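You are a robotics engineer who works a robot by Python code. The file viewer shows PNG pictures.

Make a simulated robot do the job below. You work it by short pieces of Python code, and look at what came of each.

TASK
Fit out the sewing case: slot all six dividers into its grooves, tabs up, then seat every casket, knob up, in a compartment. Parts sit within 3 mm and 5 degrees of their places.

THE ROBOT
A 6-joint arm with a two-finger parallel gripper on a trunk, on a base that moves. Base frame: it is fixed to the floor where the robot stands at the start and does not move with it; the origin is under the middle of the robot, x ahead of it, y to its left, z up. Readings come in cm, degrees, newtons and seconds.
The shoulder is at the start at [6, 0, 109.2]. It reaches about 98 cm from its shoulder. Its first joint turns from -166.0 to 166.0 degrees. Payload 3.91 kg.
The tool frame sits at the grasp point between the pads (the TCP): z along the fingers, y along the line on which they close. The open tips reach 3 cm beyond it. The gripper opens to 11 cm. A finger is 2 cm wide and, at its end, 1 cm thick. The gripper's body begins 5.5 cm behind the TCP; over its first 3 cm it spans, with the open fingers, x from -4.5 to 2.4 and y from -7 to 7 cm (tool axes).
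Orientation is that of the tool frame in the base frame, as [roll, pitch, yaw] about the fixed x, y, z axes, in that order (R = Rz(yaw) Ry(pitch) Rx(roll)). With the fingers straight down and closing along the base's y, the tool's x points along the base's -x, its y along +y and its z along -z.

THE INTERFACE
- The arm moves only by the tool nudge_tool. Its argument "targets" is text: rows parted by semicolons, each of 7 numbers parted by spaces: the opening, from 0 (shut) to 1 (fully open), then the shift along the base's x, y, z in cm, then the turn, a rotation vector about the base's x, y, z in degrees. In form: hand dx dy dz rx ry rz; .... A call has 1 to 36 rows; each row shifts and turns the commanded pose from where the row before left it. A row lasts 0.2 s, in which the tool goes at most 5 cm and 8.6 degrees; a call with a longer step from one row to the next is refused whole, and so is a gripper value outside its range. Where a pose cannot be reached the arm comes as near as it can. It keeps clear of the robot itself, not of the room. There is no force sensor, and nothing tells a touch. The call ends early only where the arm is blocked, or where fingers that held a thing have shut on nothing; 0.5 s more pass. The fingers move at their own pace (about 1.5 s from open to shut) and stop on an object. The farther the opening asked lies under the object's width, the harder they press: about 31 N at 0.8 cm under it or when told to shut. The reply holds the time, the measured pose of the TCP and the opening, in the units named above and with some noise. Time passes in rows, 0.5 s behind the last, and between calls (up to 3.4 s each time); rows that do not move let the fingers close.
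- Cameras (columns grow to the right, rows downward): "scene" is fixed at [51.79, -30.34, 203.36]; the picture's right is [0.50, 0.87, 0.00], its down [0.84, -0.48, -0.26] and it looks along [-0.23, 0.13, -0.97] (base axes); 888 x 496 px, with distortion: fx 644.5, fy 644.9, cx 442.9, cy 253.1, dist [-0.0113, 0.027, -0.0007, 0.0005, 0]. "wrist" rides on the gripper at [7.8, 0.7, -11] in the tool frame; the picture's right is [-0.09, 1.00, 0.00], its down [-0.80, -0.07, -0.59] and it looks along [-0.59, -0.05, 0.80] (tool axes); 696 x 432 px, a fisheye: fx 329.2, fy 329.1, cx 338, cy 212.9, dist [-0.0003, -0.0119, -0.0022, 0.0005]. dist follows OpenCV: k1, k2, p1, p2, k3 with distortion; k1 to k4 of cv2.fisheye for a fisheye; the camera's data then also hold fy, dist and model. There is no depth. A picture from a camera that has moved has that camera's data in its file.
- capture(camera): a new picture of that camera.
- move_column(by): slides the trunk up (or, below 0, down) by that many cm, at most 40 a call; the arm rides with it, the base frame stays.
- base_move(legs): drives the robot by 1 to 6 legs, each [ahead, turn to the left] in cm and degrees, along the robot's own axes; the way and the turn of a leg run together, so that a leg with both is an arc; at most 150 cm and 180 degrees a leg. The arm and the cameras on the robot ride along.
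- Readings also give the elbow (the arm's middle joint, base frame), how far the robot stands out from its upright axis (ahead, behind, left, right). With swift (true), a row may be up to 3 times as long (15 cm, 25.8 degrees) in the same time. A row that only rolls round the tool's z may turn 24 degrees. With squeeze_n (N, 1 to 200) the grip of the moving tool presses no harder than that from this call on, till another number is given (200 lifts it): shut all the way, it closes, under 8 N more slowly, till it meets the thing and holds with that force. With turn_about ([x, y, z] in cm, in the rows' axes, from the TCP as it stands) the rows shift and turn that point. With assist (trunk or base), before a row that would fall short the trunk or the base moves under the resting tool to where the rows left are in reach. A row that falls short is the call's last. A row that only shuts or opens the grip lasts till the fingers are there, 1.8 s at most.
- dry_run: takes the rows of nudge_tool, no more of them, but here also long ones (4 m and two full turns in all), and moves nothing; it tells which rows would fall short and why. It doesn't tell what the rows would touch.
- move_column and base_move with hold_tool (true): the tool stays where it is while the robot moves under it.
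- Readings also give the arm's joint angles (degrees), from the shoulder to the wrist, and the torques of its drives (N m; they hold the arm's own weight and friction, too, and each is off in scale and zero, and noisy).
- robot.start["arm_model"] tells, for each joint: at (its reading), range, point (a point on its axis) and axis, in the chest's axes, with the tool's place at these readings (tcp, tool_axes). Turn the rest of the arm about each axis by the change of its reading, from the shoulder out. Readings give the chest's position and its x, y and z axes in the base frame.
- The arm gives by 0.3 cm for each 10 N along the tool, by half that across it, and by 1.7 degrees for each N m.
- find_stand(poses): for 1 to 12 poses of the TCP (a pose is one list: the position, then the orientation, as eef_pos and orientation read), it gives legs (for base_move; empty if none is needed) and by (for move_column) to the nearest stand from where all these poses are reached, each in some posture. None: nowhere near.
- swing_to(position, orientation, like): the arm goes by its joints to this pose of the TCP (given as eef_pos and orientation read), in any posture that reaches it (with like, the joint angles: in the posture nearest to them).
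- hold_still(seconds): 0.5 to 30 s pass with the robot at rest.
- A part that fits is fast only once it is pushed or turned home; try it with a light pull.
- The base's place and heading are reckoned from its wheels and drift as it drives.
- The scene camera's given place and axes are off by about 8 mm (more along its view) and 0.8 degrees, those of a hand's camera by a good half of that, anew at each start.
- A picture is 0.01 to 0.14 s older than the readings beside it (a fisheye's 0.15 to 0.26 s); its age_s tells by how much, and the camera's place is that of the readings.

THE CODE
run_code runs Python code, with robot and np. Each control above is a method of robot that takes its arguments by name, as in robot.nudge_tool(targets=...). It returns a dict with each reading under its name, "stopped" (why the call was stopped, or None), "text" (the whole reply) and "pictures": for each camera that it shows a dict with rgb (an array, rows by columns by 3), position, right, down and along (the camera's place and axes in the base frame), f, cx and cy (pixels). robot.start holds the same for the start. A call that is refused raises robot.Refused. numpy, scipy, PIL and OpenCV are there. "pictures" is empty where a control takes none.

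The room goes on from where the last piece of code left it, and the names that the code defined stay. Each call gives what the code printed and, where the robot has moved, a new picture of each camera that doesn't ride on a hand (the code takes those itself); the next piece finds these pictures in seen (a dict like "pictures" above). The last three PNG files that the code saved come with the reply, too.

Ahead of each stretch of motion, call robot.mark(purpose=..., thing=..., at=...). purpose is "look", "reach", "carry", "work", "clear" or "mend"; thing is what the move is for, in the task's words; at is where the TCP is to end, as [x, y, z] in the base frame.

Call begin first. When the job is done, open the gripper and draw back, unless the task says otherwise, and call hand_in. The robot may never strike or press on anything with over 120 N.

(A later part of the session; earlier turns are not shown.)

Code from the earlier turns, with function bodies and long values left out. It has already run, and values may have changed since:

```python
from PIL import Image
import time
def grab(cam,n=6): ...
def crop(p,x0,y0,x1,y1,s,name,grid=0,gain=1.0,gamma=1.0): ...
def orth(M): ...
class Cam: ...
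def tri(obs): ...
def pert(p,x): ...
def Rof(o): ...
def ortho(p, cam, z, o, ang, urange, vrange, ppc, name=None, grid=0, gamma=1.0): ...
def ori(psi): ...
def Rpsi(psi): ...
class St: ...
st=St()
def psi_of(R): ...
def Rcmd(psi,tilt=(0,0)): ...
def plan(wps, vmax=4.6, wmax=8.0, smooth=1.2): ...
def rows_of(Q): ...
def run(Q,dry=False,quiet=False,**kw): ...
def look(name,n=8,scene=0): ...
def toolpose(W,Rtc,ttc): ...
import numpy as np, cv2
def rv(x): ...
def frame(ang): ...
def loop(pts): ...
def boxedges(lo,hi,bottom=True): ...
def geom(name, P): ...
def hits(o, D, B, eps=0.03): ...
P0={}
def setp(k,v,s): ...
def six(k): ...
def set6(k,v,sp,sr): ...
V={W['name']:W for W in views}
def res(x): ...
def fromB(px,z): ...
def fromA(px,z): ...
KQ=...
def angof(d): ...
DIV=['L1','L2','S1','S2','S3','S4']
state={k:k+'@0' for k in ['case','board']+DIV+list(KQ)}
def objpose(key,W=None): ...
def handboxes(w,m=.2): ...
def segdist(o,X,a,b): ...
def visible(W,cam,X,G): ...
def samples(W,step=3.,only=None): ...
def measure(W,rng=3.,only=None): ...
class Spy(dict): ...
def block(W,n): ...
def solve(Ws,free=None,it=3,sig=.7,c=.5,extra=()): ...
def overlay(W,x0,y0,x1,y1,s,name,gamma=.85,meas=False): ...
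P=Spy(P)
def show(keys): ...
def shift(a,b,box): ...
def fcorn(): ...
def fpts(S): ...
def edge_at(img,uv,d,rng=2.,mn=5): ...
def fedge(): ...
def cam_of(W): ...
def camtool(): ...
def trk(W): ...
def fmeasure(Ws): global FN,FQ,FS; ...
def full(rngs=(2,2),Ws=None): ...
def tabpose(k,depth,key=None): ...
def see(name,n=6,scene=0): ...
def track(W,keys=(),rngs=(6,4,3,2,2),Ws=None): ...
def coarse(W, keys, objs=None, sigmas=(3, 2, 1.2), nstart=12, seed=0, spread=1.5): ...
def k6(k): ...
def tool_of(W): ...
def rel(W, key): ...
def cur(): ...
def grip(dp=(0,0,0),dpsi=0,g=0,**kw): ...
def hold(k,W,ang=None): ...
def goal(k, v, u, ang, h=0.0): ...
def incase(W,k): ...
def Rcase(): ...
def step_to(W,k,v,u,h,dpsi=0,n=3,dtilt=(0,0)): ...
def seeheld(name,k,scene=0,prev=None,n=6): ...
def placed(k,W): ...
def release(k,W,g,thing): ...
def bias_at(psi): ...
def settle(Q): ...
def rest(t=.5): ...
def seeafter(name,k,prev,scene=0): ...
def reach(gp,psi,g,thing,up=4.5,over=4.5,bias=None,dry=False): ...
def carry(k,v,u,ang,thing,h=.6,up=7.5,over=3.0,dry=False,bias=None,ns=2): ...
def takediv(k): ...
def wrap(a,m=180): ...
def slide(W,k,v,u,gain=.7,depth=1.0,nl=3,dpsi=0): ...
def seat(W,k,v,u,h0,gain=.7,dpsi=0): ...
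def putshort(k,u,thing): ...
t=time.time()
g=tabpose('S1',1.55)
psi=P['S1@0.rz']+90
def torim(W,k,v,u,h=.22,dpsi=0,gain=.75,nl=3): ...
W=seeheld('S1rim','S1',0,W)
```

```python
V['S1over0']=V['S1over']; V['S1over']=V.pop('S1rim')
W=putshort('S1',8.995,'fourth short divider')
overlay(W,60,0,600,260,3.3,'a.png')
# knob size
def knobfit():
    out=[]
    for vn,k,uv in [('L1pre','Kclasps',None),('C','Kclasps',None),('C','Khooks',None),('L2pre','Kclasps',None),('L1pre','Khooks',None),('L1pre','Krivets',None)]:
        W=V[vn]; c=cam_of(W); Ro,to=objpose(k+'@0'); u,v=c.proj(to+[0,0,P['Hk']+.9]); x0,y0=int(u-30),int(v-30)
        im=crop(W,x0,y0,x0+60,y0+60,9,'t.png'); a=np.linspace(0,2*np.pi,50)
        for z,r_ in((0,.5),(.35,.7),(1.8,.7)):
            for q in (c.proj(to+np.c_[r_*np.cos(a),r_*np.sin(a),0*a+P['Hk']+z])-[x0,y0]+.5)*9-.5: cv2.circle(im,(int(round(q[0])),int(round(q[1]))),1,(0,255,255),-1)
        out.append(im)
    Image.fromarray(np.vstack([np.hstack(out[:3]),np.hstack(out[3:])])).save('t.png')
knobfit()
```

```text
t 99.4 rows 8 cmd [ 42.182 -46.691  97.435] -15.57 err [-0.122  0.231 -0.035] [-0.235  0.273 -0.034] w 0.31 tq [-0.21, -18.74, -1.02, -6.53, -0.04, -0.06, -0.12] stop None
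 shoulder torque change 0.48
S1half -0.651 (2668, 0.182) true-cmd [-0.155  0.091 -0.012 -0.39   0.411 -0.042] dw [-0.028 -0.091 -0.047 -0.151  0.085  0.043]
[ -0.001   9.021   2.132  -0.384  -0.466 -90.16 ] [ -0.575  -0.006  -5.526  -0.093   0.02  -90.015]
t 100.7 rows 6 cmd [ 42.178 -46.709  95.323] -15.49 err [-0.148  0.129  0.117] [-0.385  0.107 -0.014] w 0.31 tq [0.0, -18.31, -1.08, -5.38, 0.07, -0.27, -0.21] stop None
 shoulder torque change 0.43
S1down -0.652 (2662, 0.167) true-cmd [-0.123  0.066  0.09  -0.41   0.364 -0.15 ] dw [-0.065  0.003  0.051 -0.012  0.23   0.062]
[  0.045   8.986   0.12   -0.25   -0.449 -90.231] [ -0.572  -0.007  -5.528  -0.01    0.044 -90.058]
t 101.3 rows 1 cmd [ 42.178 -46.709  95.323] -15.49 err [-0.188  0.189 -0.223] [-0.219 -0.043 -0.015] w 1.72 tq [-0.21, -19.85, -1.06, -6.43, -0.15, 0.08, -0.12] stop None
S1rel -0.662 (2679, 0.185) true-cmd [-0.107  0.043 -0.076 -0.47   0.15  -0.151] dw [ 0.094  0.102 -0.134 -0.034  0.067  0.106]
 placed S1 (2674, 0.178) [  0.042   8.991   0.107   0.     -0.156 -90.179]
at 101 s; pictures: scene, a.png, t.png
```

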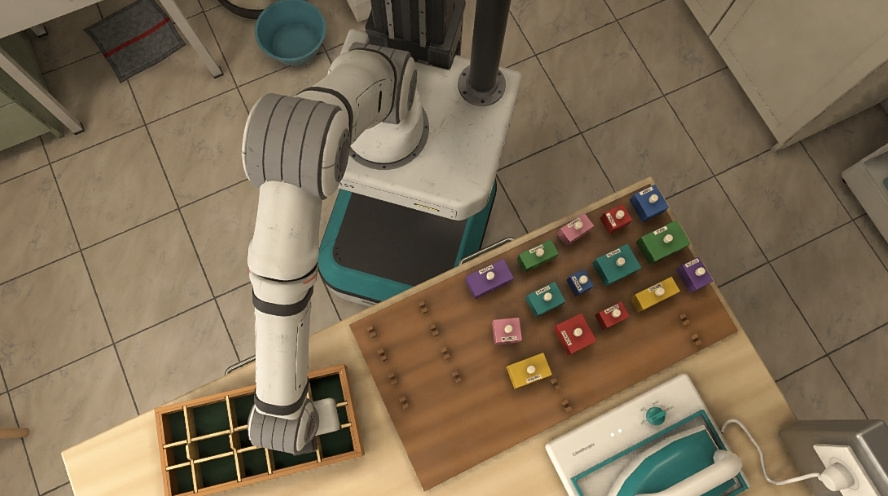

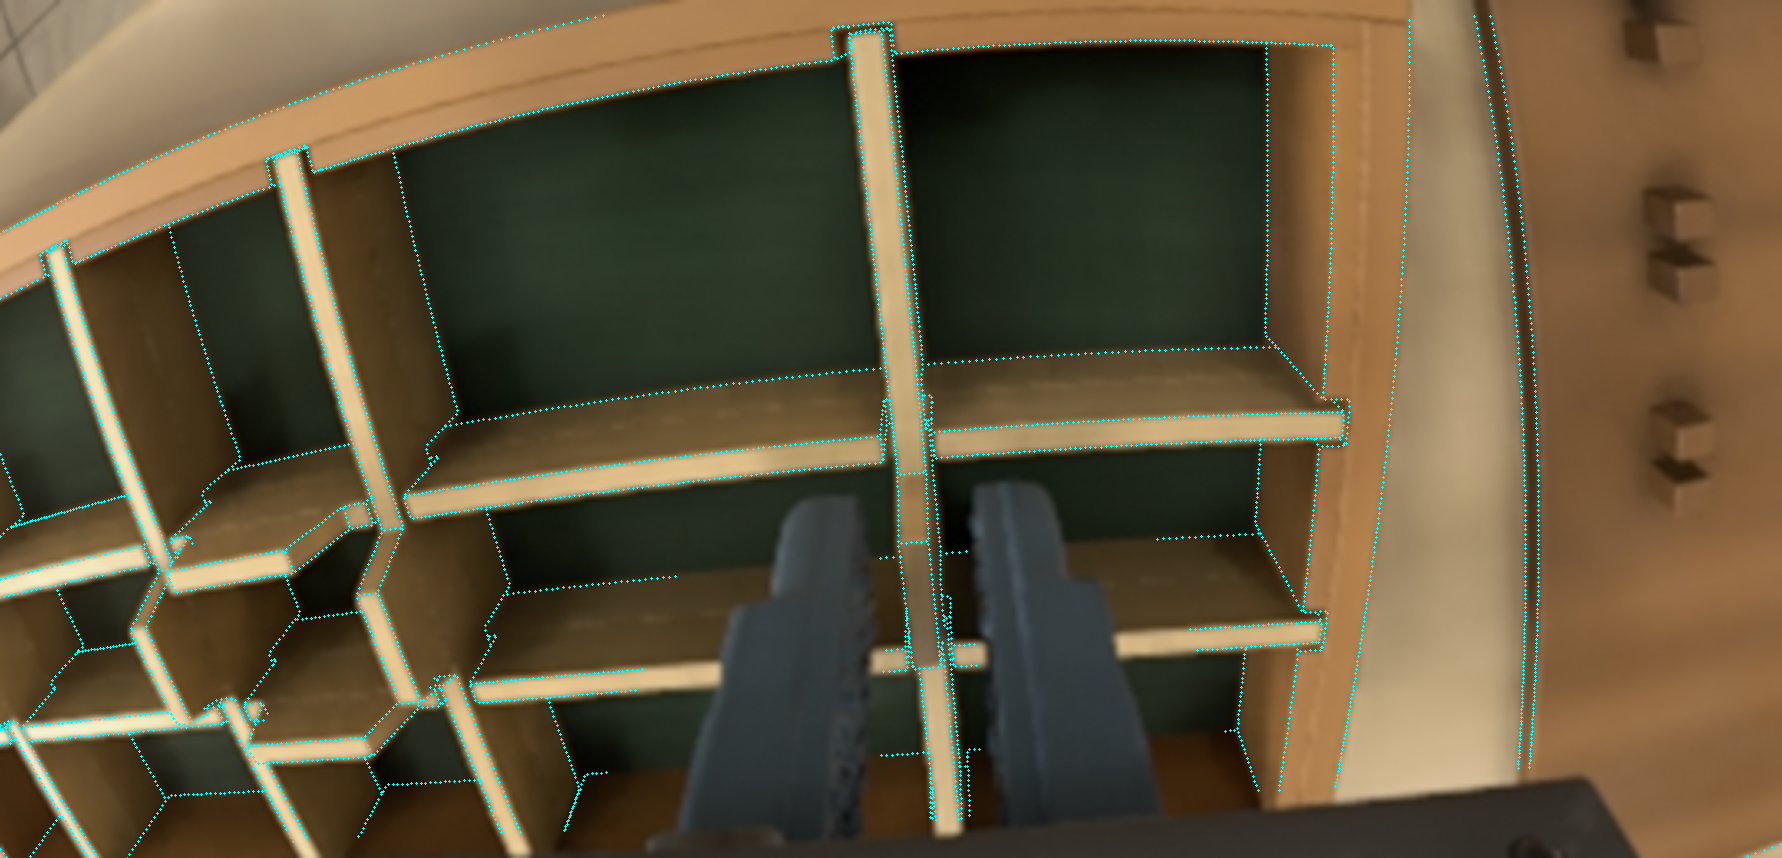

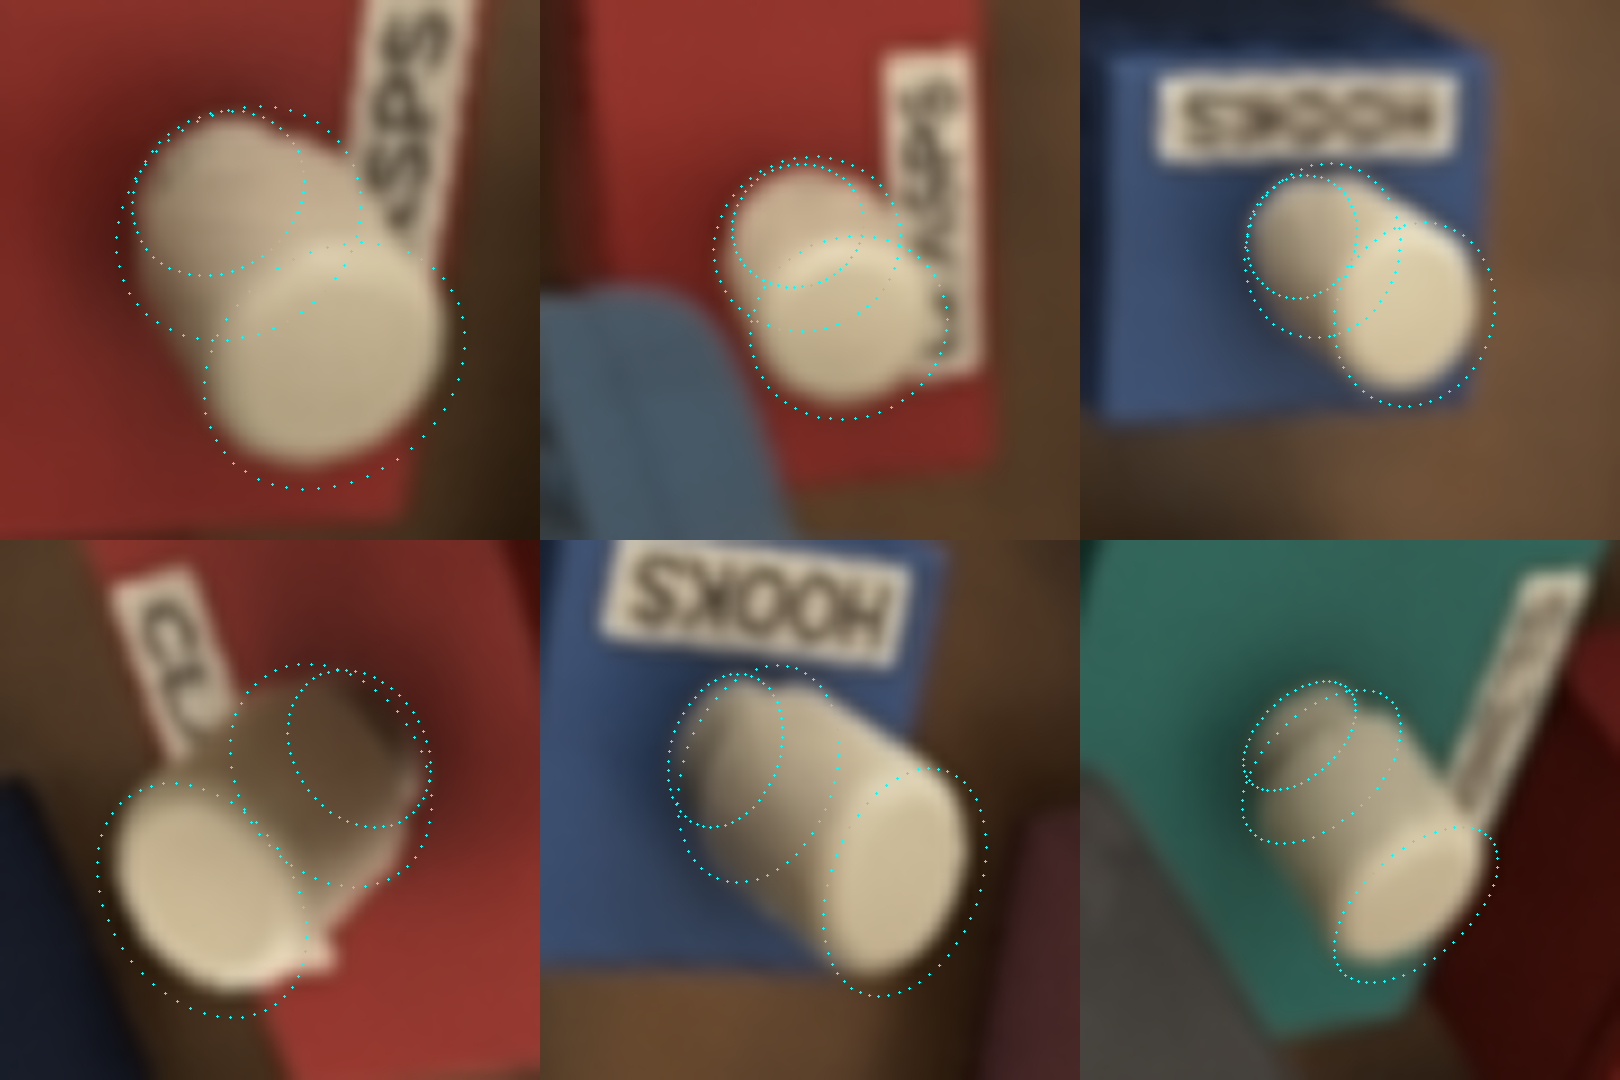

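```python
setp('kr',.63,0); setp('kh',1.7,0)
CELL={'Kfloss':(2,3,0),'Kribbon':(1,1,0),'Kchalk':(1,4,0),'Kpins':(2,0,1),'Kblue':(0,2,0),'Kpearls':(2,2,0),'Kcords':(2,4,0),'Khooks':(1,0,1),'Krivets':(0,1,0),'Kgreen':(0,3,0),'Kbeads':(2,1,0),'Kbigred':(0,4,1),'Kclasps':(1,2,0),'Kyellow':(1,3,0),'Kpurple':(0,0,0)}
NAME={'Kfloss':'long purple casket','Kribbon':'narrow green casket','Kchalk':'narrow pink casket','Kpins':'small red casket','Kblue':'large blue casket','Kpearls':'square pink casket','Kcords':'smaller teal casket','Khooks':'small blue casket','Krivets':'large teal casket','Kgreen':'large green casket','Kbeads':'wide yellow casket','Kbigred':'large red casket','Kclasps':'narrow red casket','Kyellow':'narrow yellow casket','Kpurple':'small purple casket'}
assert len(set(c[:2] for c in CELL.values()))==15
SH=['S2','S3','S4','S1']; LG=['L1','L2']
def cell(k):
    r,c,_=CELL[k]; v0=[-4,.5,4.5][r]; u0=[-13,-7.5,-1.5,5,12][c]
    def lv(n): x=six(n+'@c'); return x[0]-np.radians(x[5])*u0+np.radians(x[4])*2.9
    def su(n): x=six(n+'@c'); return x[1]+np.radians(x[5]+90)*v0-np.radians(x[4])*2.9
    ve=[-P['Lv']-.2]+[lv(n) for n in LG]+[P['Lv']+.2]; ue=[-P['Lu']-.2]+[su(n) for n in SH]+[P['Lu']+.2]
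    return ve[r]+.2,ve[r+1]-.2,ue[c]+.2,ue[c+1]-.2
def centre(k): a,b,c,d=cell(k); return (a+b)/2,(c+d)/2
def gaps(W,k):
    x=incase(W,k); a,b=P[k+'.a']/2,P[k+'.b']/2; C=np.array([[a,b,0],[a,-b,0],[-a,b,0],[-a,-b,0]])@frame(x[5]).T+x[:3]; e=cell(k)
    return np.array([C[:,0].min()-e[0],e[1]-C[:,0].max(),C[:,1].min()-e[2],e[3]-C[:,1].max()])
def report(W,k):
    x=incase(W,k); v,u=centre(k); print(' ',k,'off',np.r_[x[0]-v,x[1]-u],'h %.2f'%x[2],'tilt',x[3:5],'yaw %.2f'%wrap(x[5],90),'gaps',gaps(W,k),'held',six(W['state'][k])); return x
def gopick(k,turn=0,bias=(-.1,.15,0),scene=0):
    Ro,to=objpose(state[k]); psi=P[state[k]+'.rz']+turn
    reach(to+[0,0,P['Hk']+.35+3],psi,.23,NAME[k],up=4.2,over=3.8,bias=bias)
    W=seeheld(k+'pre',None,scene); print(track(W,[state[k]],(3,2,2)),rel(W,state[k])); return W
V.pop('S1over0')
W=gopick('Kbeads',scene=6); V['Kbeadspre_s']=W['scene']
for n in ['L1over_s','L2rim_s','L2pre_s','L2half','L1grip','L2grip','S2grip','S3grip','S4grip','S1grip']: V.pop(n,None)
print(full((2.5,2))); print(rel(W,'Kbeads@0')); show(['v0','v1','u0','u1','u2','u3','Lu','Lv','Hd','Hc','Hk','zb','th'])
for n in DIV: print(n,six(n+'@c'))
for k in KQ: e=cell(k); print(k,'%.2f %.2f'%(P[k+'.a'],P[k+'.b']),'cell %.2f %.2f'%(e[1]-e[0],e[3]-e[2]),end='; ')
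overlay(W,120,0,660,260,3.3,'a.png'); overlay(W['scene'],140,350,380,496,7,'b.png');
```

```text
t 104.6 rows 16 cmd [ 52.083 -10.998  95.682] -8.91 err [-0.103  0.218 -0.032] [-0.312 -0.052  0.01 ] w 2.3 tq [0.08, -18.54, -0.99, -6.22, -0.02, -0.1, -0.17] stop None
Kbeadspre -0.447 (1136, 0.29) true-cmd [-0.101  0.095  0.059 -0.342  0.044  0.05 ] dw [ 0.116 -0.117  0.04  -0.009 -0.034  0.077]
(1136, 0.275) [-0.025  0.107 -6.894  0.338  0.014  0.107]
(52641, 0.135)
[-0.036  0.102 -6.915  0.335  0.043  0.075]
v0 -1.263±0.019  v1 2.265±0.033  u0 -11.031±0.015  u1 -4.022±0.007  u2 0.974±0.006  u3 8.987±0.011  Lu 14.806±0.015  Lv 6.548±0.007  Hd 2.945±0.012  Hc 3.001±0.016  Hk 3.508±0.016  zb 88.827±0.037  th 0.397±0.002
L1 [-1.238 -0.005  0.035  0.     0.019 -0.088]
L2 [ 2.25  -0.01   0.049  0.     0.171 -0.095]
S1 [  0.045   8.989   0.088   0.     -0.095 -90.165]
S2 [ -0.025 -10.986   0.058   0.      0.156 -90.044]
S3 [ -0.026  -3.991   0.07    0.      0.073 -90.065]
S4 [ -0.034   0.957   0.063   0.      0.086 -90.099]
Kfloss 3.86 7.46 cell 4.08 7.64; Kribbon 2.87 6.47 cell 3.09 6.60; Kchalk 2.90 5.44 cell 3.10 5.61; Kpins 3.42 3.84 cell 4.11 3.61; Kblue 4.89 4.45 cell 5.11 4.55; Kpearls 3.91 4.41 cell 4.09 4.55; Kcords 3.88 5.43 cell 4.07 5.62; Khooks 3.41 2.91 cell 3.09 3.61; Krivets 4.89 6.44 cell 5.10 6.60; Kgreen 4.89 7.44 cell 5.12 7.65; Kbeads 3.87 6.44 cell 4.10 6.60; Kbigred 5.40 4.80 cell 5.13 5.60; Kclasps 2.85 4.41 cell 3.10 4.55; Kyellow 2.90 7.46 cell 3.10 7.64; Kpurple 4.86 3.45 cell 5.09 3.62;
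at 105 s; pictures: scene, a.png, b.png
```

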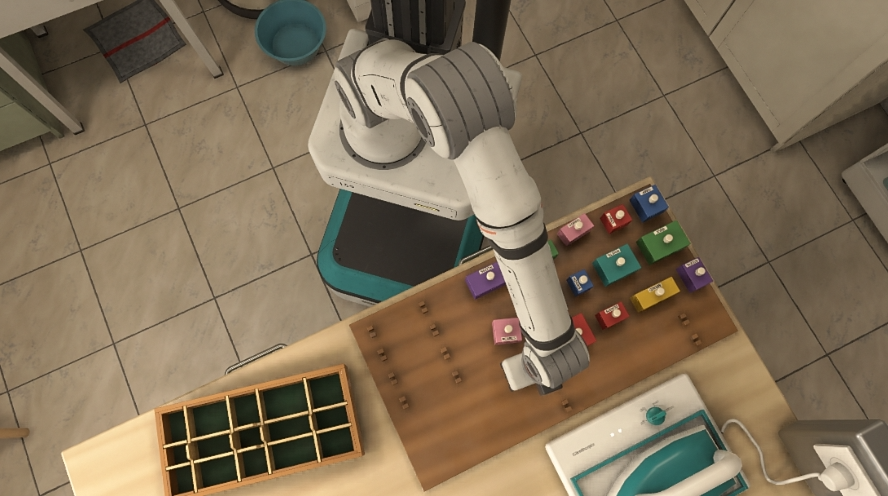

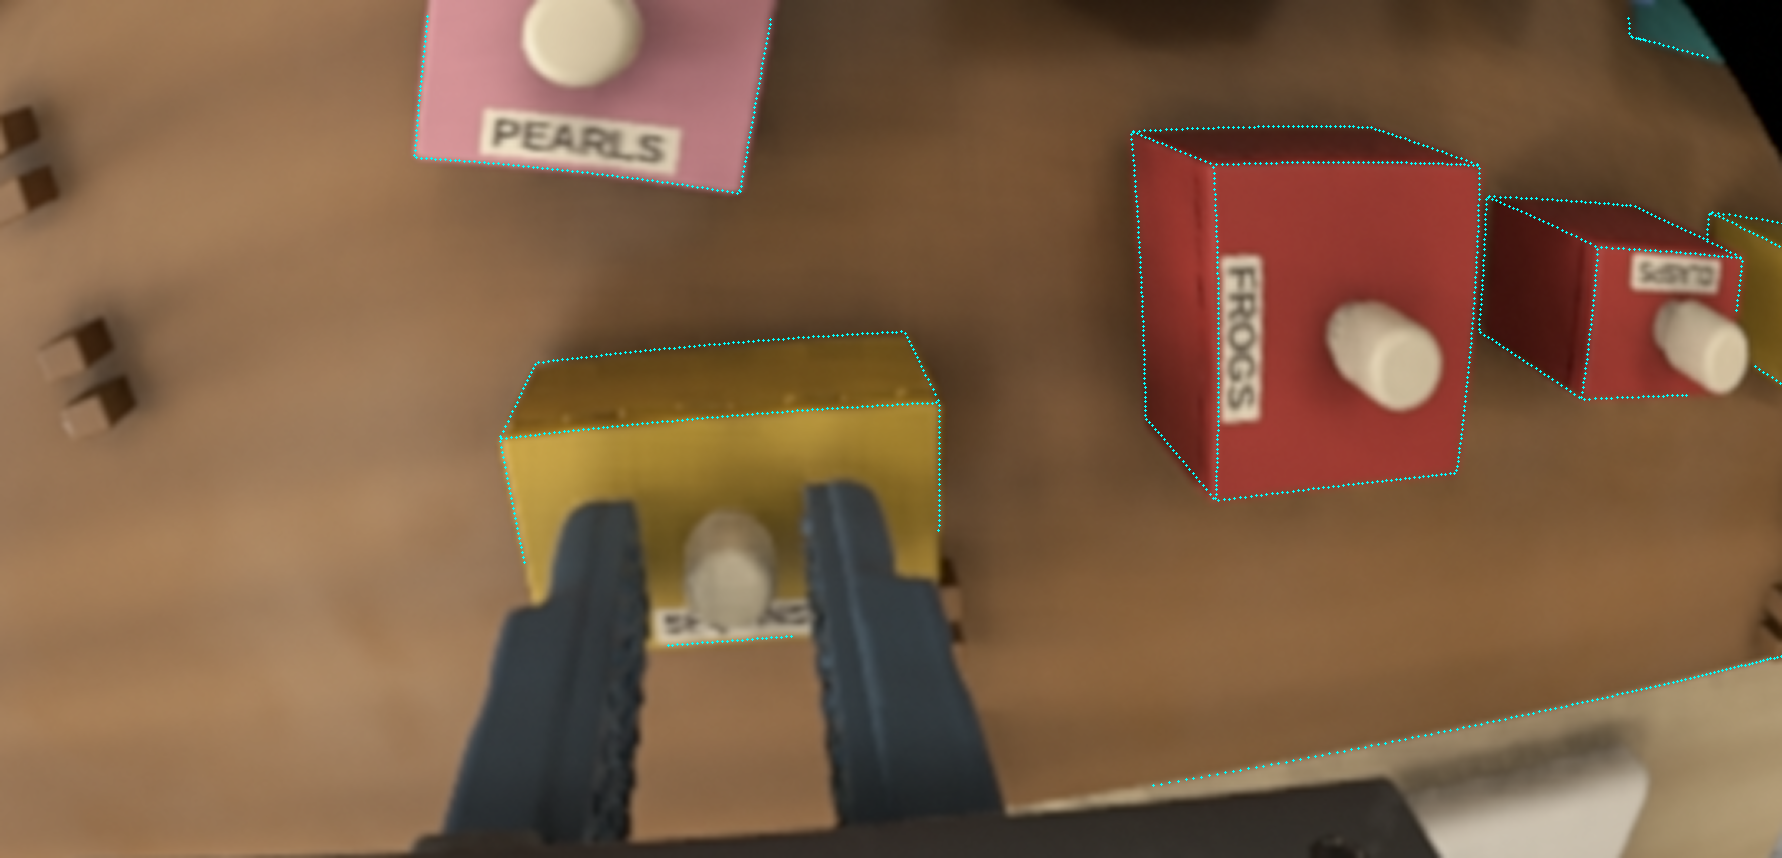

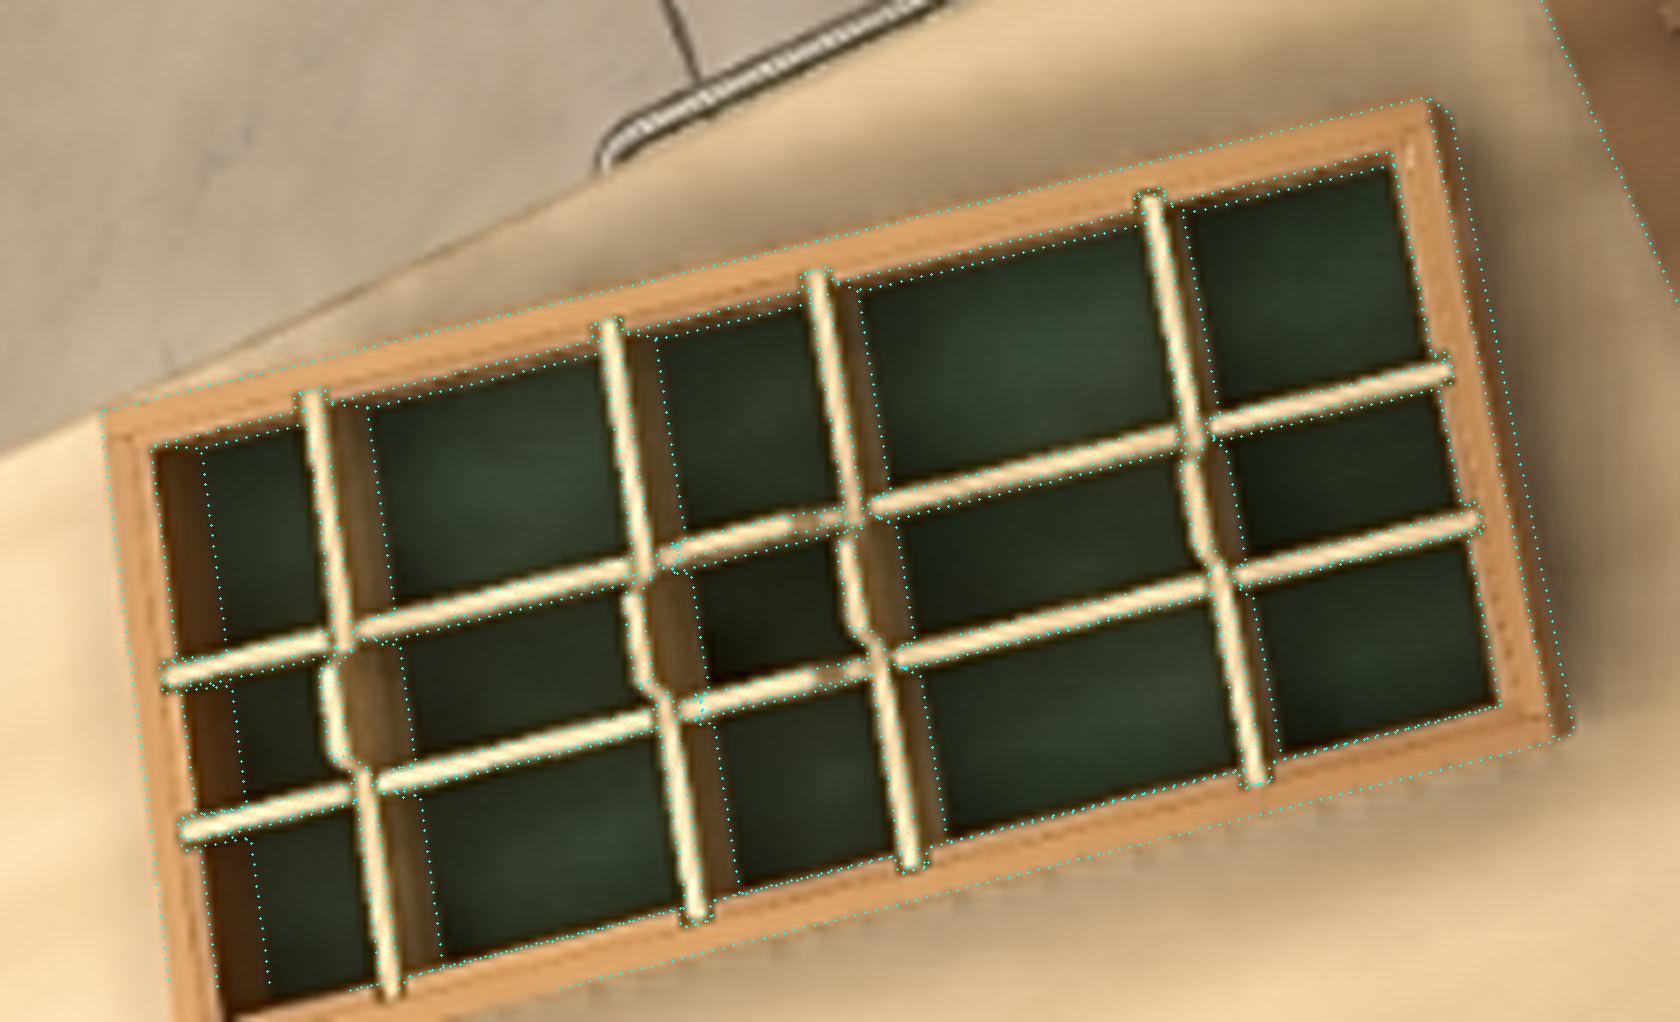

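```python
def hover(k):
    r,c,_=CELL[k]; return 1.32 if (r==1 or c==2) else 0.
def takek(k):
    W=V[k+'pre']; x=rel(W,state[k]); assert abs(x[0])<.4 and abs(x[1])<.4 and abs(x[2]+6.86)<.3
    dp=frame(st.psi)@[x[0]*.7,x[1]*.8,0] if abs(x[1])>.06 or abs(x[0])>.2 else np.zeros(3)
    grip(dp); assert 1.0<st.last['width']<1.4
    W=see(k+'grip'); kk=k6('w'+W['name']); sc=coarse(W,kk,objs=[o for o in state if o!=k],nstart=8); track(W,rngs=(3,2))
    key=hold(k,W); P[key+'.y']=P0[key+'.y']=0; W['state']=dict(state); o=track(W,[key],(3,2,2)); print(' grip',sc,o,trk(W),'held',six(key))
    return W
def carryk(k,psi,bias=(-.1,.1,0)):
    v,u=centre(k); x=six(state[k]); ang=90*np.round((psi+x[5]-P['case@0.rz'])/90); assert int(round(ang/90))%2==CELL[k][2]
    h=hover(k)+.55
    carry(k,v,u,ang,(NAME[k],psi),h=h,up=8,over=max(4.2-h,2.4),bias=np.array(bias))
    W=seeheld(k+'over',k,0); report(W,k); return W
W=takek('Kbeads'); overlay(W,220,60,460,260,5,'b.png')
W=carryk('Kbeads',-15); overlay(W,100,0,640,260,3.3,'a.png');
```

```text
t 105.5 rows 2 cmd [ 52.071 -10.913  95.682] -8.91 err [-0.181  0.153 -0.062] [-0.312 -0.052  0.01 ] w 1.14 tq [-0.22, -18.45, -0.99, -6.01, -0.07, -0.04, -0.18] stop None
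 grip -0.446 (1122, 0.186) [-0.105  0.109 -0.072 -0.282 -0.005  0.044] held [ 0.001  0.022 -6.807  0.279  0.141  0.143]
t 110.2 rows 23 cmd [ 41.456 -63.731 100.114] -15.61 err [-0.206  0.111 -0.054] [-0.15  -0.166  0.21 ] w 1.14 tq [-0.04, -24.95, -0.93, -7.63, -0.02, 0.0, -0.15] stop None
Kbeadsover -0.627 (2447, 0.127) true-cmd [-0.212  0.075 -0.098 -0.137  0.074  0.011] dw [ 0.014 -0.106 -0.138 -0.078  0.164  0.177]
  Kbeads off [-0.056 -0.075] h 3.48 tilt [ 0.077 -0.297] yaw -0.22 gaps [ 0.049  0.161 -0.002  0.147] held [ 0.051  0.019 -6.781  0.229 -0.331 -0.093]
at 110 s; pictures: scene, b.png, a.png
```

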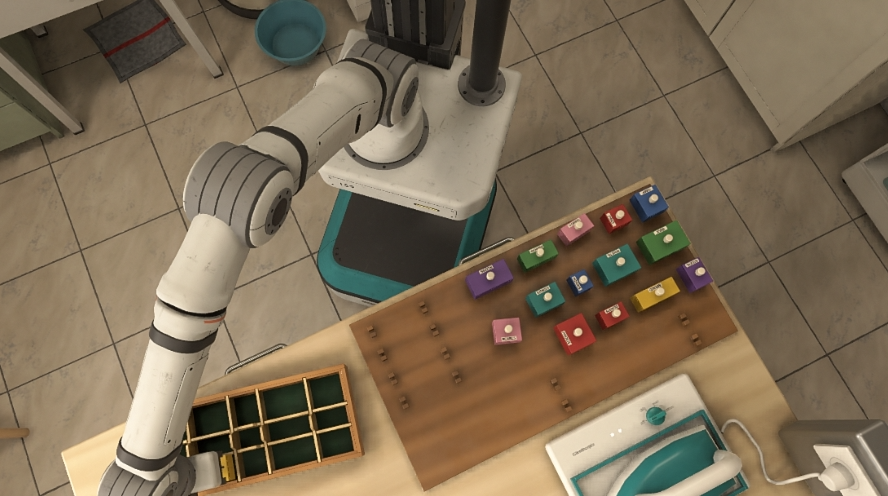

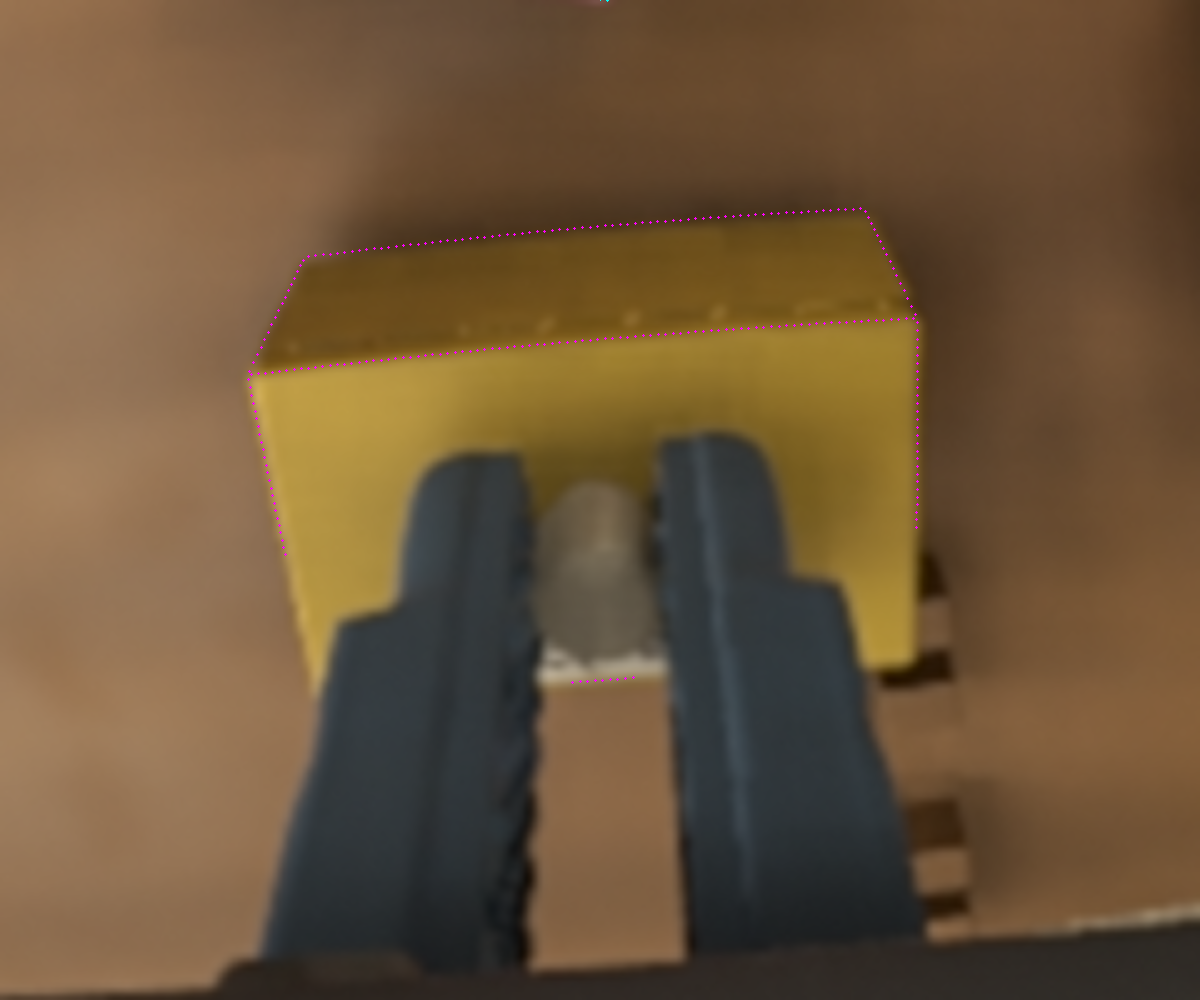

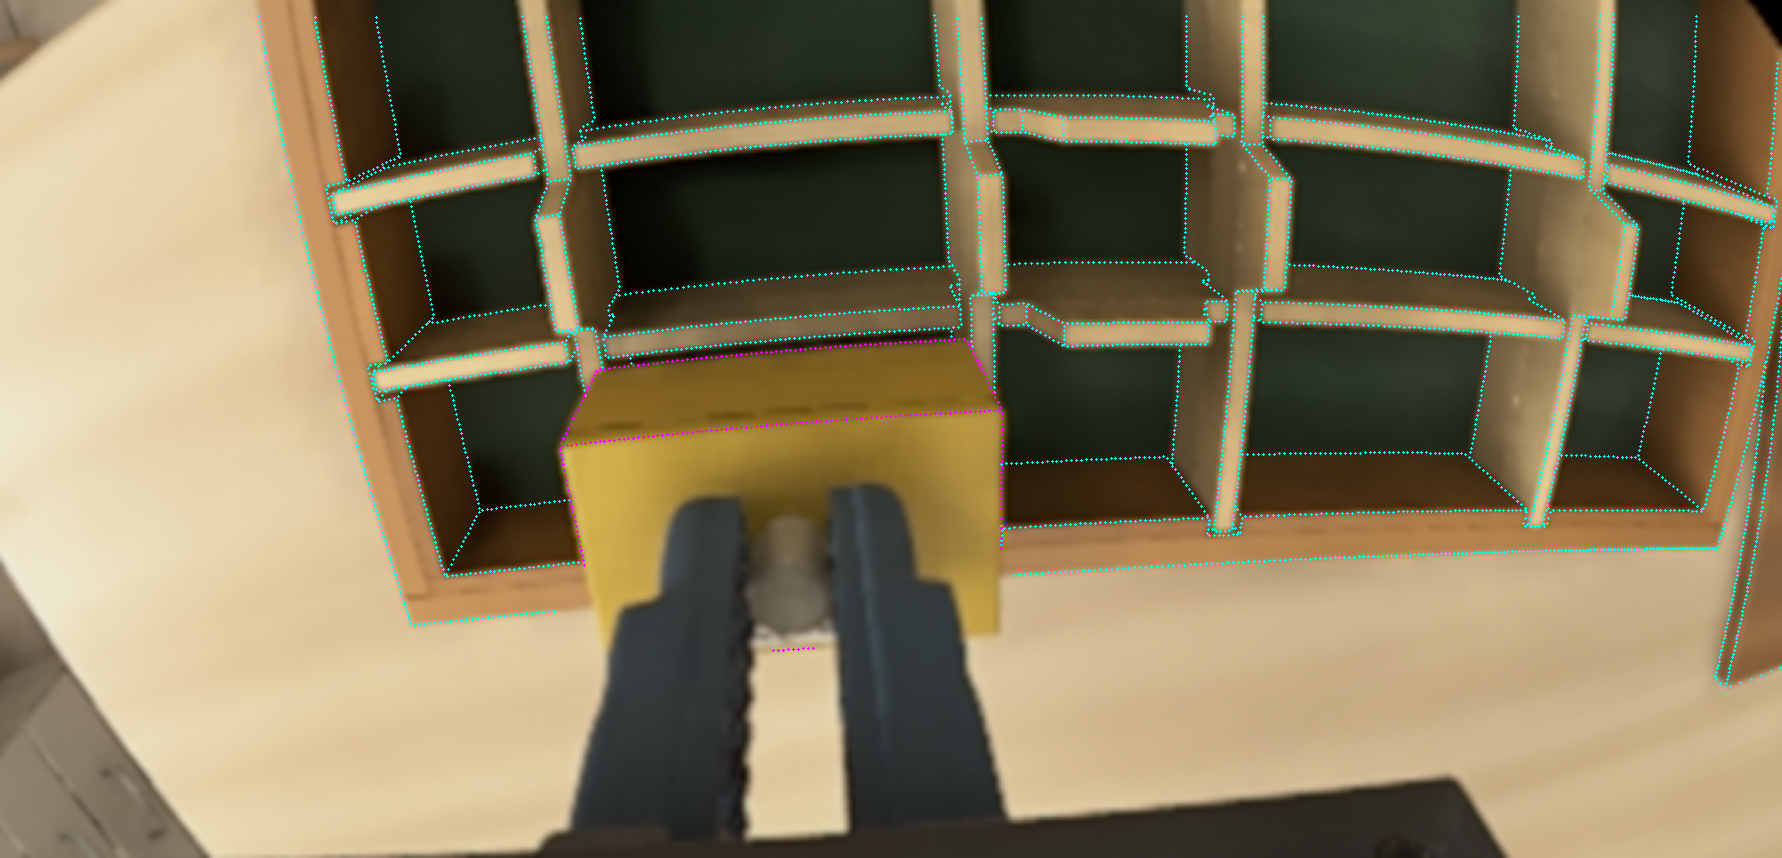

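```python
_measure=measure
NX=np.array([[0,-1,0],[1,0,0],[0,1,0],[-1,0,0.]]); E1=np.r_[NX,NX,NX]; E2=np.r_[[[0,0,1.]]*4,np.roll(NX,1,0),[[0,0,-1.]]*4]
def measure(W,rng=3.,only=None):
    M=_measure(W,rng,only); cam=cam_of(W)
    for n,m in M.items():
        if n[0]!='K': continue
        Ro,to=objpose(W['state'][n],W); E=geom(n,P)[0][m['ei']]@Ro.T+to; X=E[:,0]+(E[:,1]-E[:,0])*m['t'][:,None]
        e1=E1[m['ei']]@Ro.T; e2=E2[m['ei']]@Ro.T; vd=cam.t-X; inner=((e1*vd).sum(1)>0)&((e2*vd).sum(1)>0)
        nn=np.cross(E[:,1]-E[:,0],vd); nn/=np.linalg.norm(nn,axis=1,keepdims=True); nn*=np.sign((nn*(e1+e2)).sum(1))[:,None]
        nn[inner]=(e1+e2)[inner]/2**.5
        m['bev']=((cam.proj(X+.01*(nn-e1-e2))-cam.proj(X))*m['n']).sum(1)*100
        m['w']=m['w']*np.where(inner,.25,1)*np.where((m['ei']>=8)&('@h' in W['state'][n]),2.2,1)
    return M
def block(W,n):
    m=W['M'][n]; Ro,to=objpose(W['state'][n],W); E=geom(n,P)[0][m['ei']]
    X=(E[:,0]+(E[:,1]-E[:,0])*m['t'][:,None])@Ro.T+to
    r=((cam_of(W).proj(X)-m['q'])*m['n']).sum(1)-m['c']*P['bw' if W['model']=='fisheye' else 'bs']
    if 'bev' in m: r=r+m['bev']*np.where(m['ei']>=8,P['rb2'],P['rb'])
    return r
def handboxes(w,m=.16):
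    B=[]
    for sg in (1,-1):
        for lo,hi in [((-1-m,w/2+.05-m,-1),(1+m,w/2+1.05+m,3+m)),((-1-m,w/2+.05-m,-6),(1+m,w/2+1.55+m,.3+m))]:
            y=sorted([sg*lo[1],sg*hi[1]]); B.append(((lo[0],y[0],lo[2]),(hi[0],y[1],hi[2])))
    return np.array(B)
setp('rb',.06,.06); setp('rb2',.06,.1)
print(full((2.5,2,2))); show(['rb','rb2','bw','bs','Hk','Hd','zb','th'])
for k in KQ: print(k,'%.2f %.2f'%(P[k+'.a'],P[k+'.b']),end='; ')
print(); report(V['Kbeadsover'],'Kbeads')
for n in('Kbeadsgrip','Kbeadsover'): print(track(V[n],['Kbeads@h'],(2,2)),six('Kbeads@h'))
report(V['Kbeadsover'],'Kbeads')
overlay(V['Kbeadsover'],255,85,420,210,10,'a.png',meas=True); overlay(V['Kbeadsgrip'],255,85,420,210,10,'b.png',meas=True);
```

```text
(57542, 0.134)
rb -0.024±0.022  rb2 0.237±0.042  bw 0.512±0.028  bs 0.092±0.027  Hk 3.509±0.019  Hd 2.955±0.011  zb 88.829±0.034  th 0.397±0.002
Kfloss 3.86 7.40; Kribbon 2.87 6.45; Kchalk 2.89 5.44; Kpins 3.41 3.92; Kblue 4.89 4.43; Kpearls 3.91 4.40; Kcords 3.87 5.41; Khooks 3.44 2.90; Krivets 4.91 6.44; Kgreen 4.88 7.43; Kbeads 3.85 6.42; Kbigred 5.39 4.91; Kclasps 2.85 4.44; Kyellow 2.90 7.46; Kpurple 4.83 3.42; 
  Kbeads off [-0.11  -0.064] h 3.47 tilt [0.325 0.142] yaw -0.28 gaps [0.003 0.223 0.012 0.139] held [-0.002  0.029 -6.791  0.458  0.134 -0.147]
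(1145, 0.172) [-0.003  0.022 -6.801  0.385  0.062 -0.218]
(2424, 0.112) [ 0.028  0.024 -6.768  0.235 -0.032  0.033]
  Kbeads off [-0.08  -0.068] h 3.50 tilt [ 0.102 -0.023] yaw -0.10 gaps [0.044 0.203 0.013 0.15 ] held [ 0.028  0.024 -6.768  0.235 -0.032  0.033]
at 110 s; pictures: a.png, b.png
```

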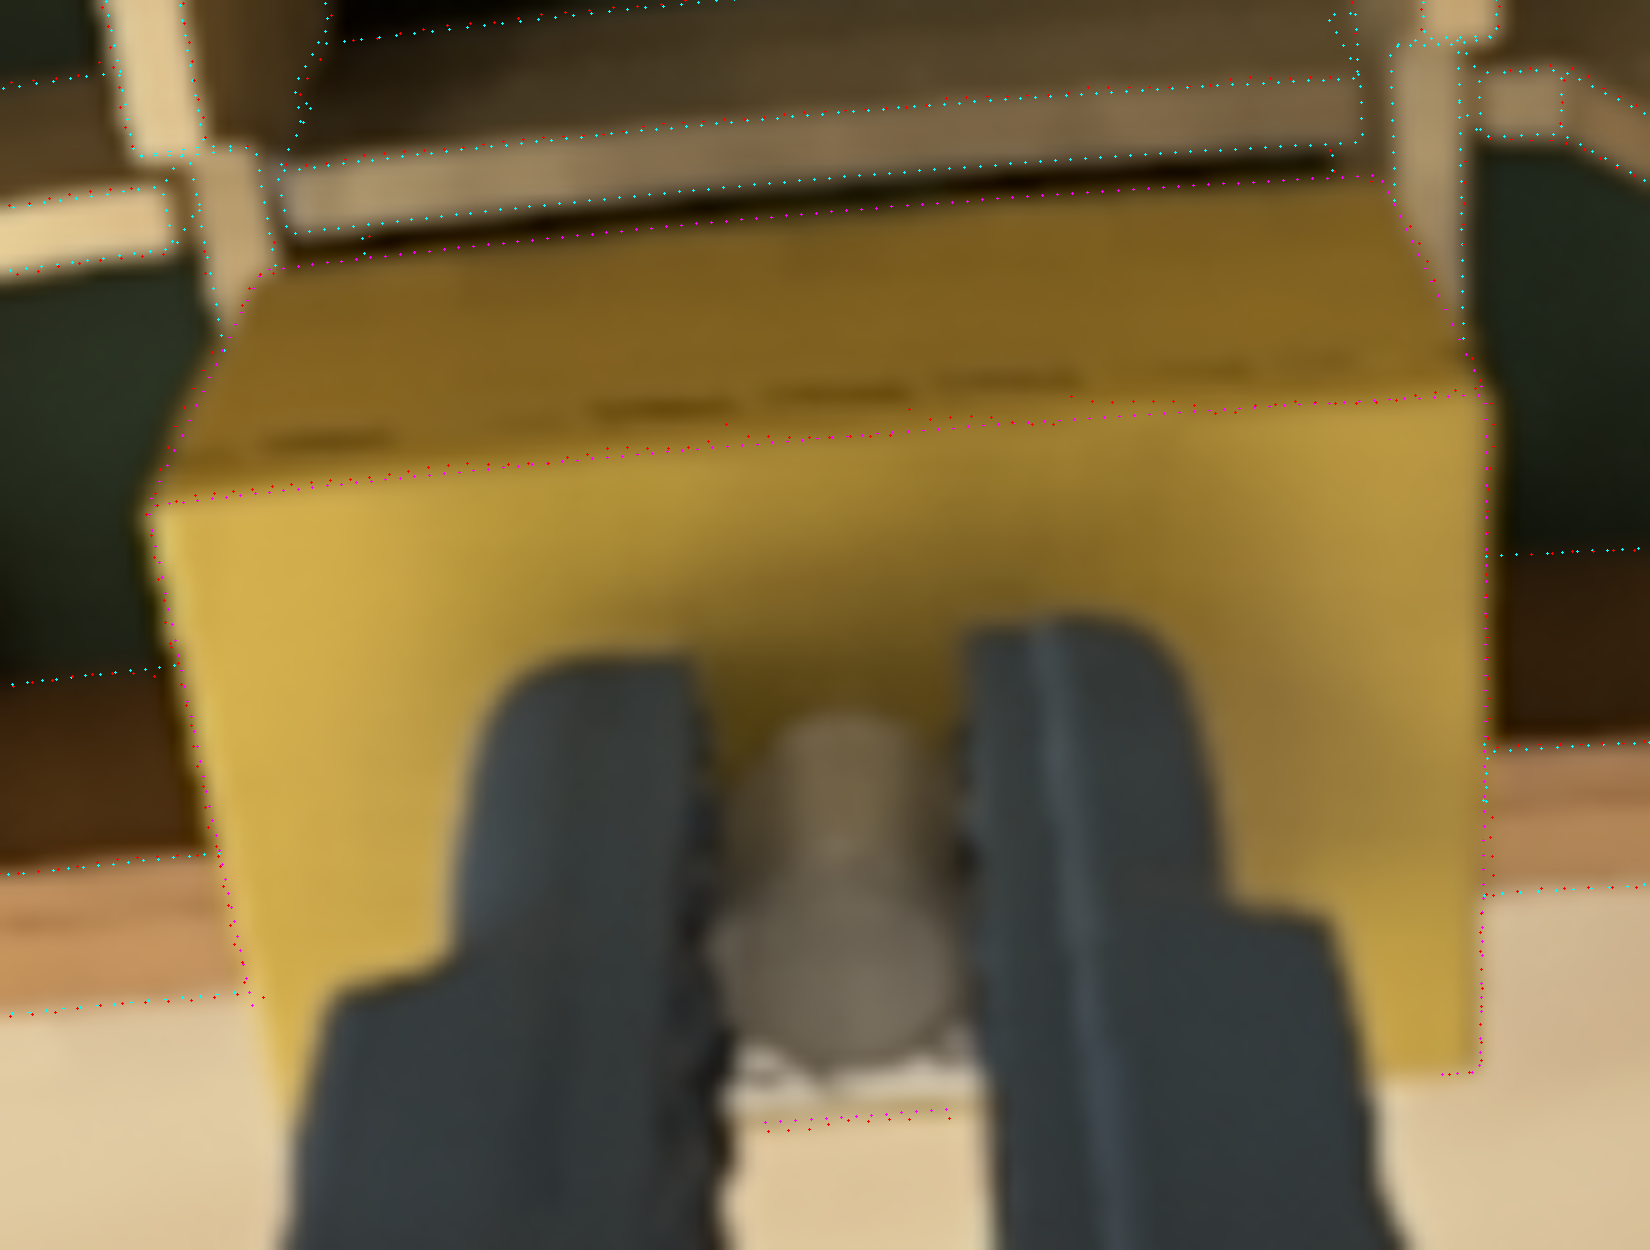

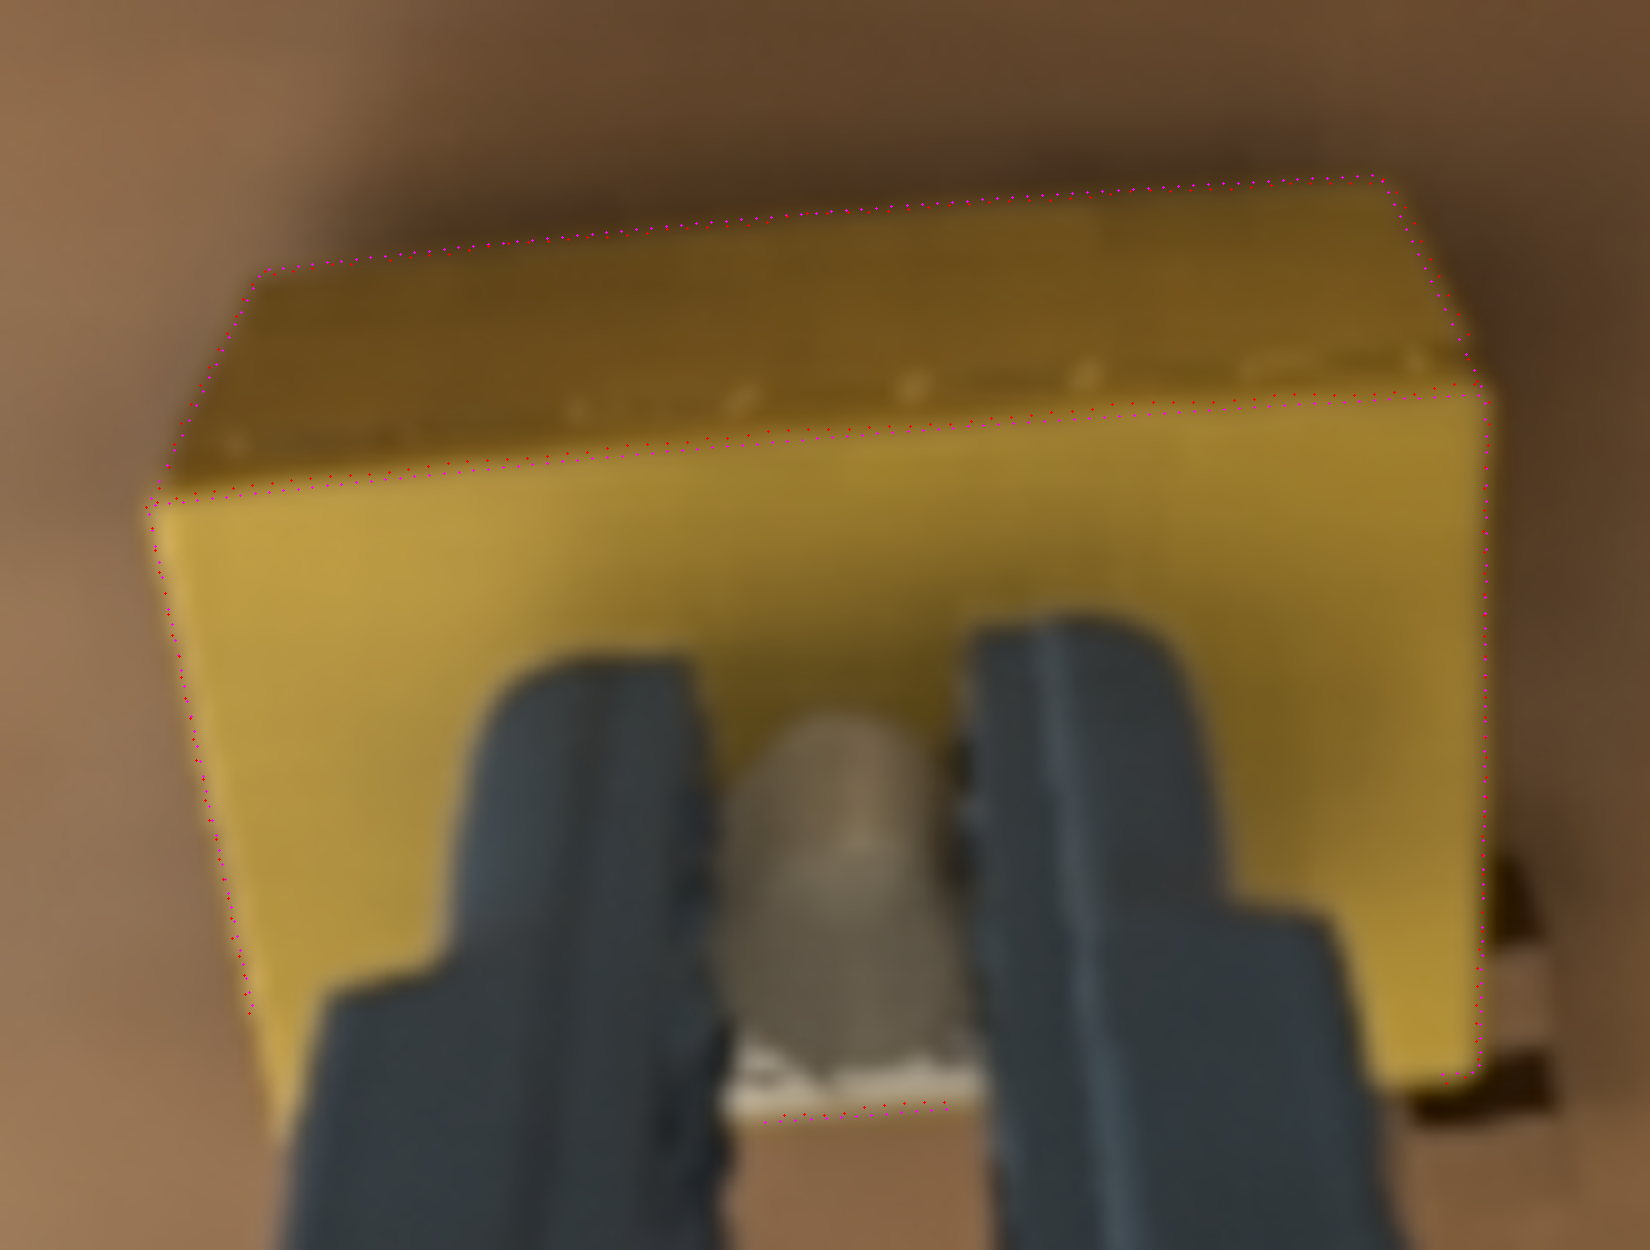

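```python
for k in KQ:
    for c in '.a','.b': setp(k+c,np.round((P[k+c]+.1)*2)/2-.1+.01,0)
setp('rb',0,0); setp('rb2',.1,0)
print(full((2,))); show(['Hk','zb','bw']); report(V['Kbeadsover'],'Kbeads')
def seek(name,k,prev):
    W=seeheld(k+name,k,0,prev); key=state[k]; solo=six(key)
    pre=('w'+W['name']+'.',key+'.'); Ws=[W]+[V[k+n] for n in('grip','over') if k+n in V and V[k+n] is not W]
    solve(Ws,free=lambda q:q.startswith(pre),c=.5,it=3); W['slip']=solo-six(key)
    if abs(W['slip'][:3]).max()>.07 or abs(W['slip'][3:]).max()>.9:
        print('  !! moved in the hand',W['slip'])
        for q,v in zip(k6(key),solo): P[q]=v
    report(W,k); return W
k='Kbeads'; W=V[k+'over']; v,u=centre(k)
torim(W,k,v,u,.2,gain=.8); W=seek('rim',k,W)
```

```text
(57564, 0.138)
Hk 3.489±0.014  zb 88.849±0.032  bw 0.514±0.027
  Kbeads off [-0.076 -0.082] h 3.51 tilt [-0.06  -0.083] yaw -0.15 gaps [0.013 0.164 0.002 0.165] held [ 0.028  0.011 -6.743  0.07  -0.091 -0.025]
t 111.5 rows 5 cmd [ 41.532 -63.685  99.805] -15.61 err [-0.222  0.175 -0.045] [-0.15  -0.166  0.21 ] w 1.14 tq [0.2, -24.19, -0.96, -7.99, 0.0, 0.02, -0.18] stop None
Kbeadsrim -0.634 (2452, 0.121) true-cmd [-0.155  0.184 -0.082 -0.156  0.021 -0.005] dw [-0.003  0.026 -0.035  0.048  0.007  0.147]
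  Kbeads off [0.029 0.084] h 3.21 tilt [-0.125 -0.152] yaw -0.08 gaps [0.121 0.064 0.17  0.002] held [ 0.03   0.011 -6.735  0.032 -0.13   0.059]
at 112 s; pictures: scene
```

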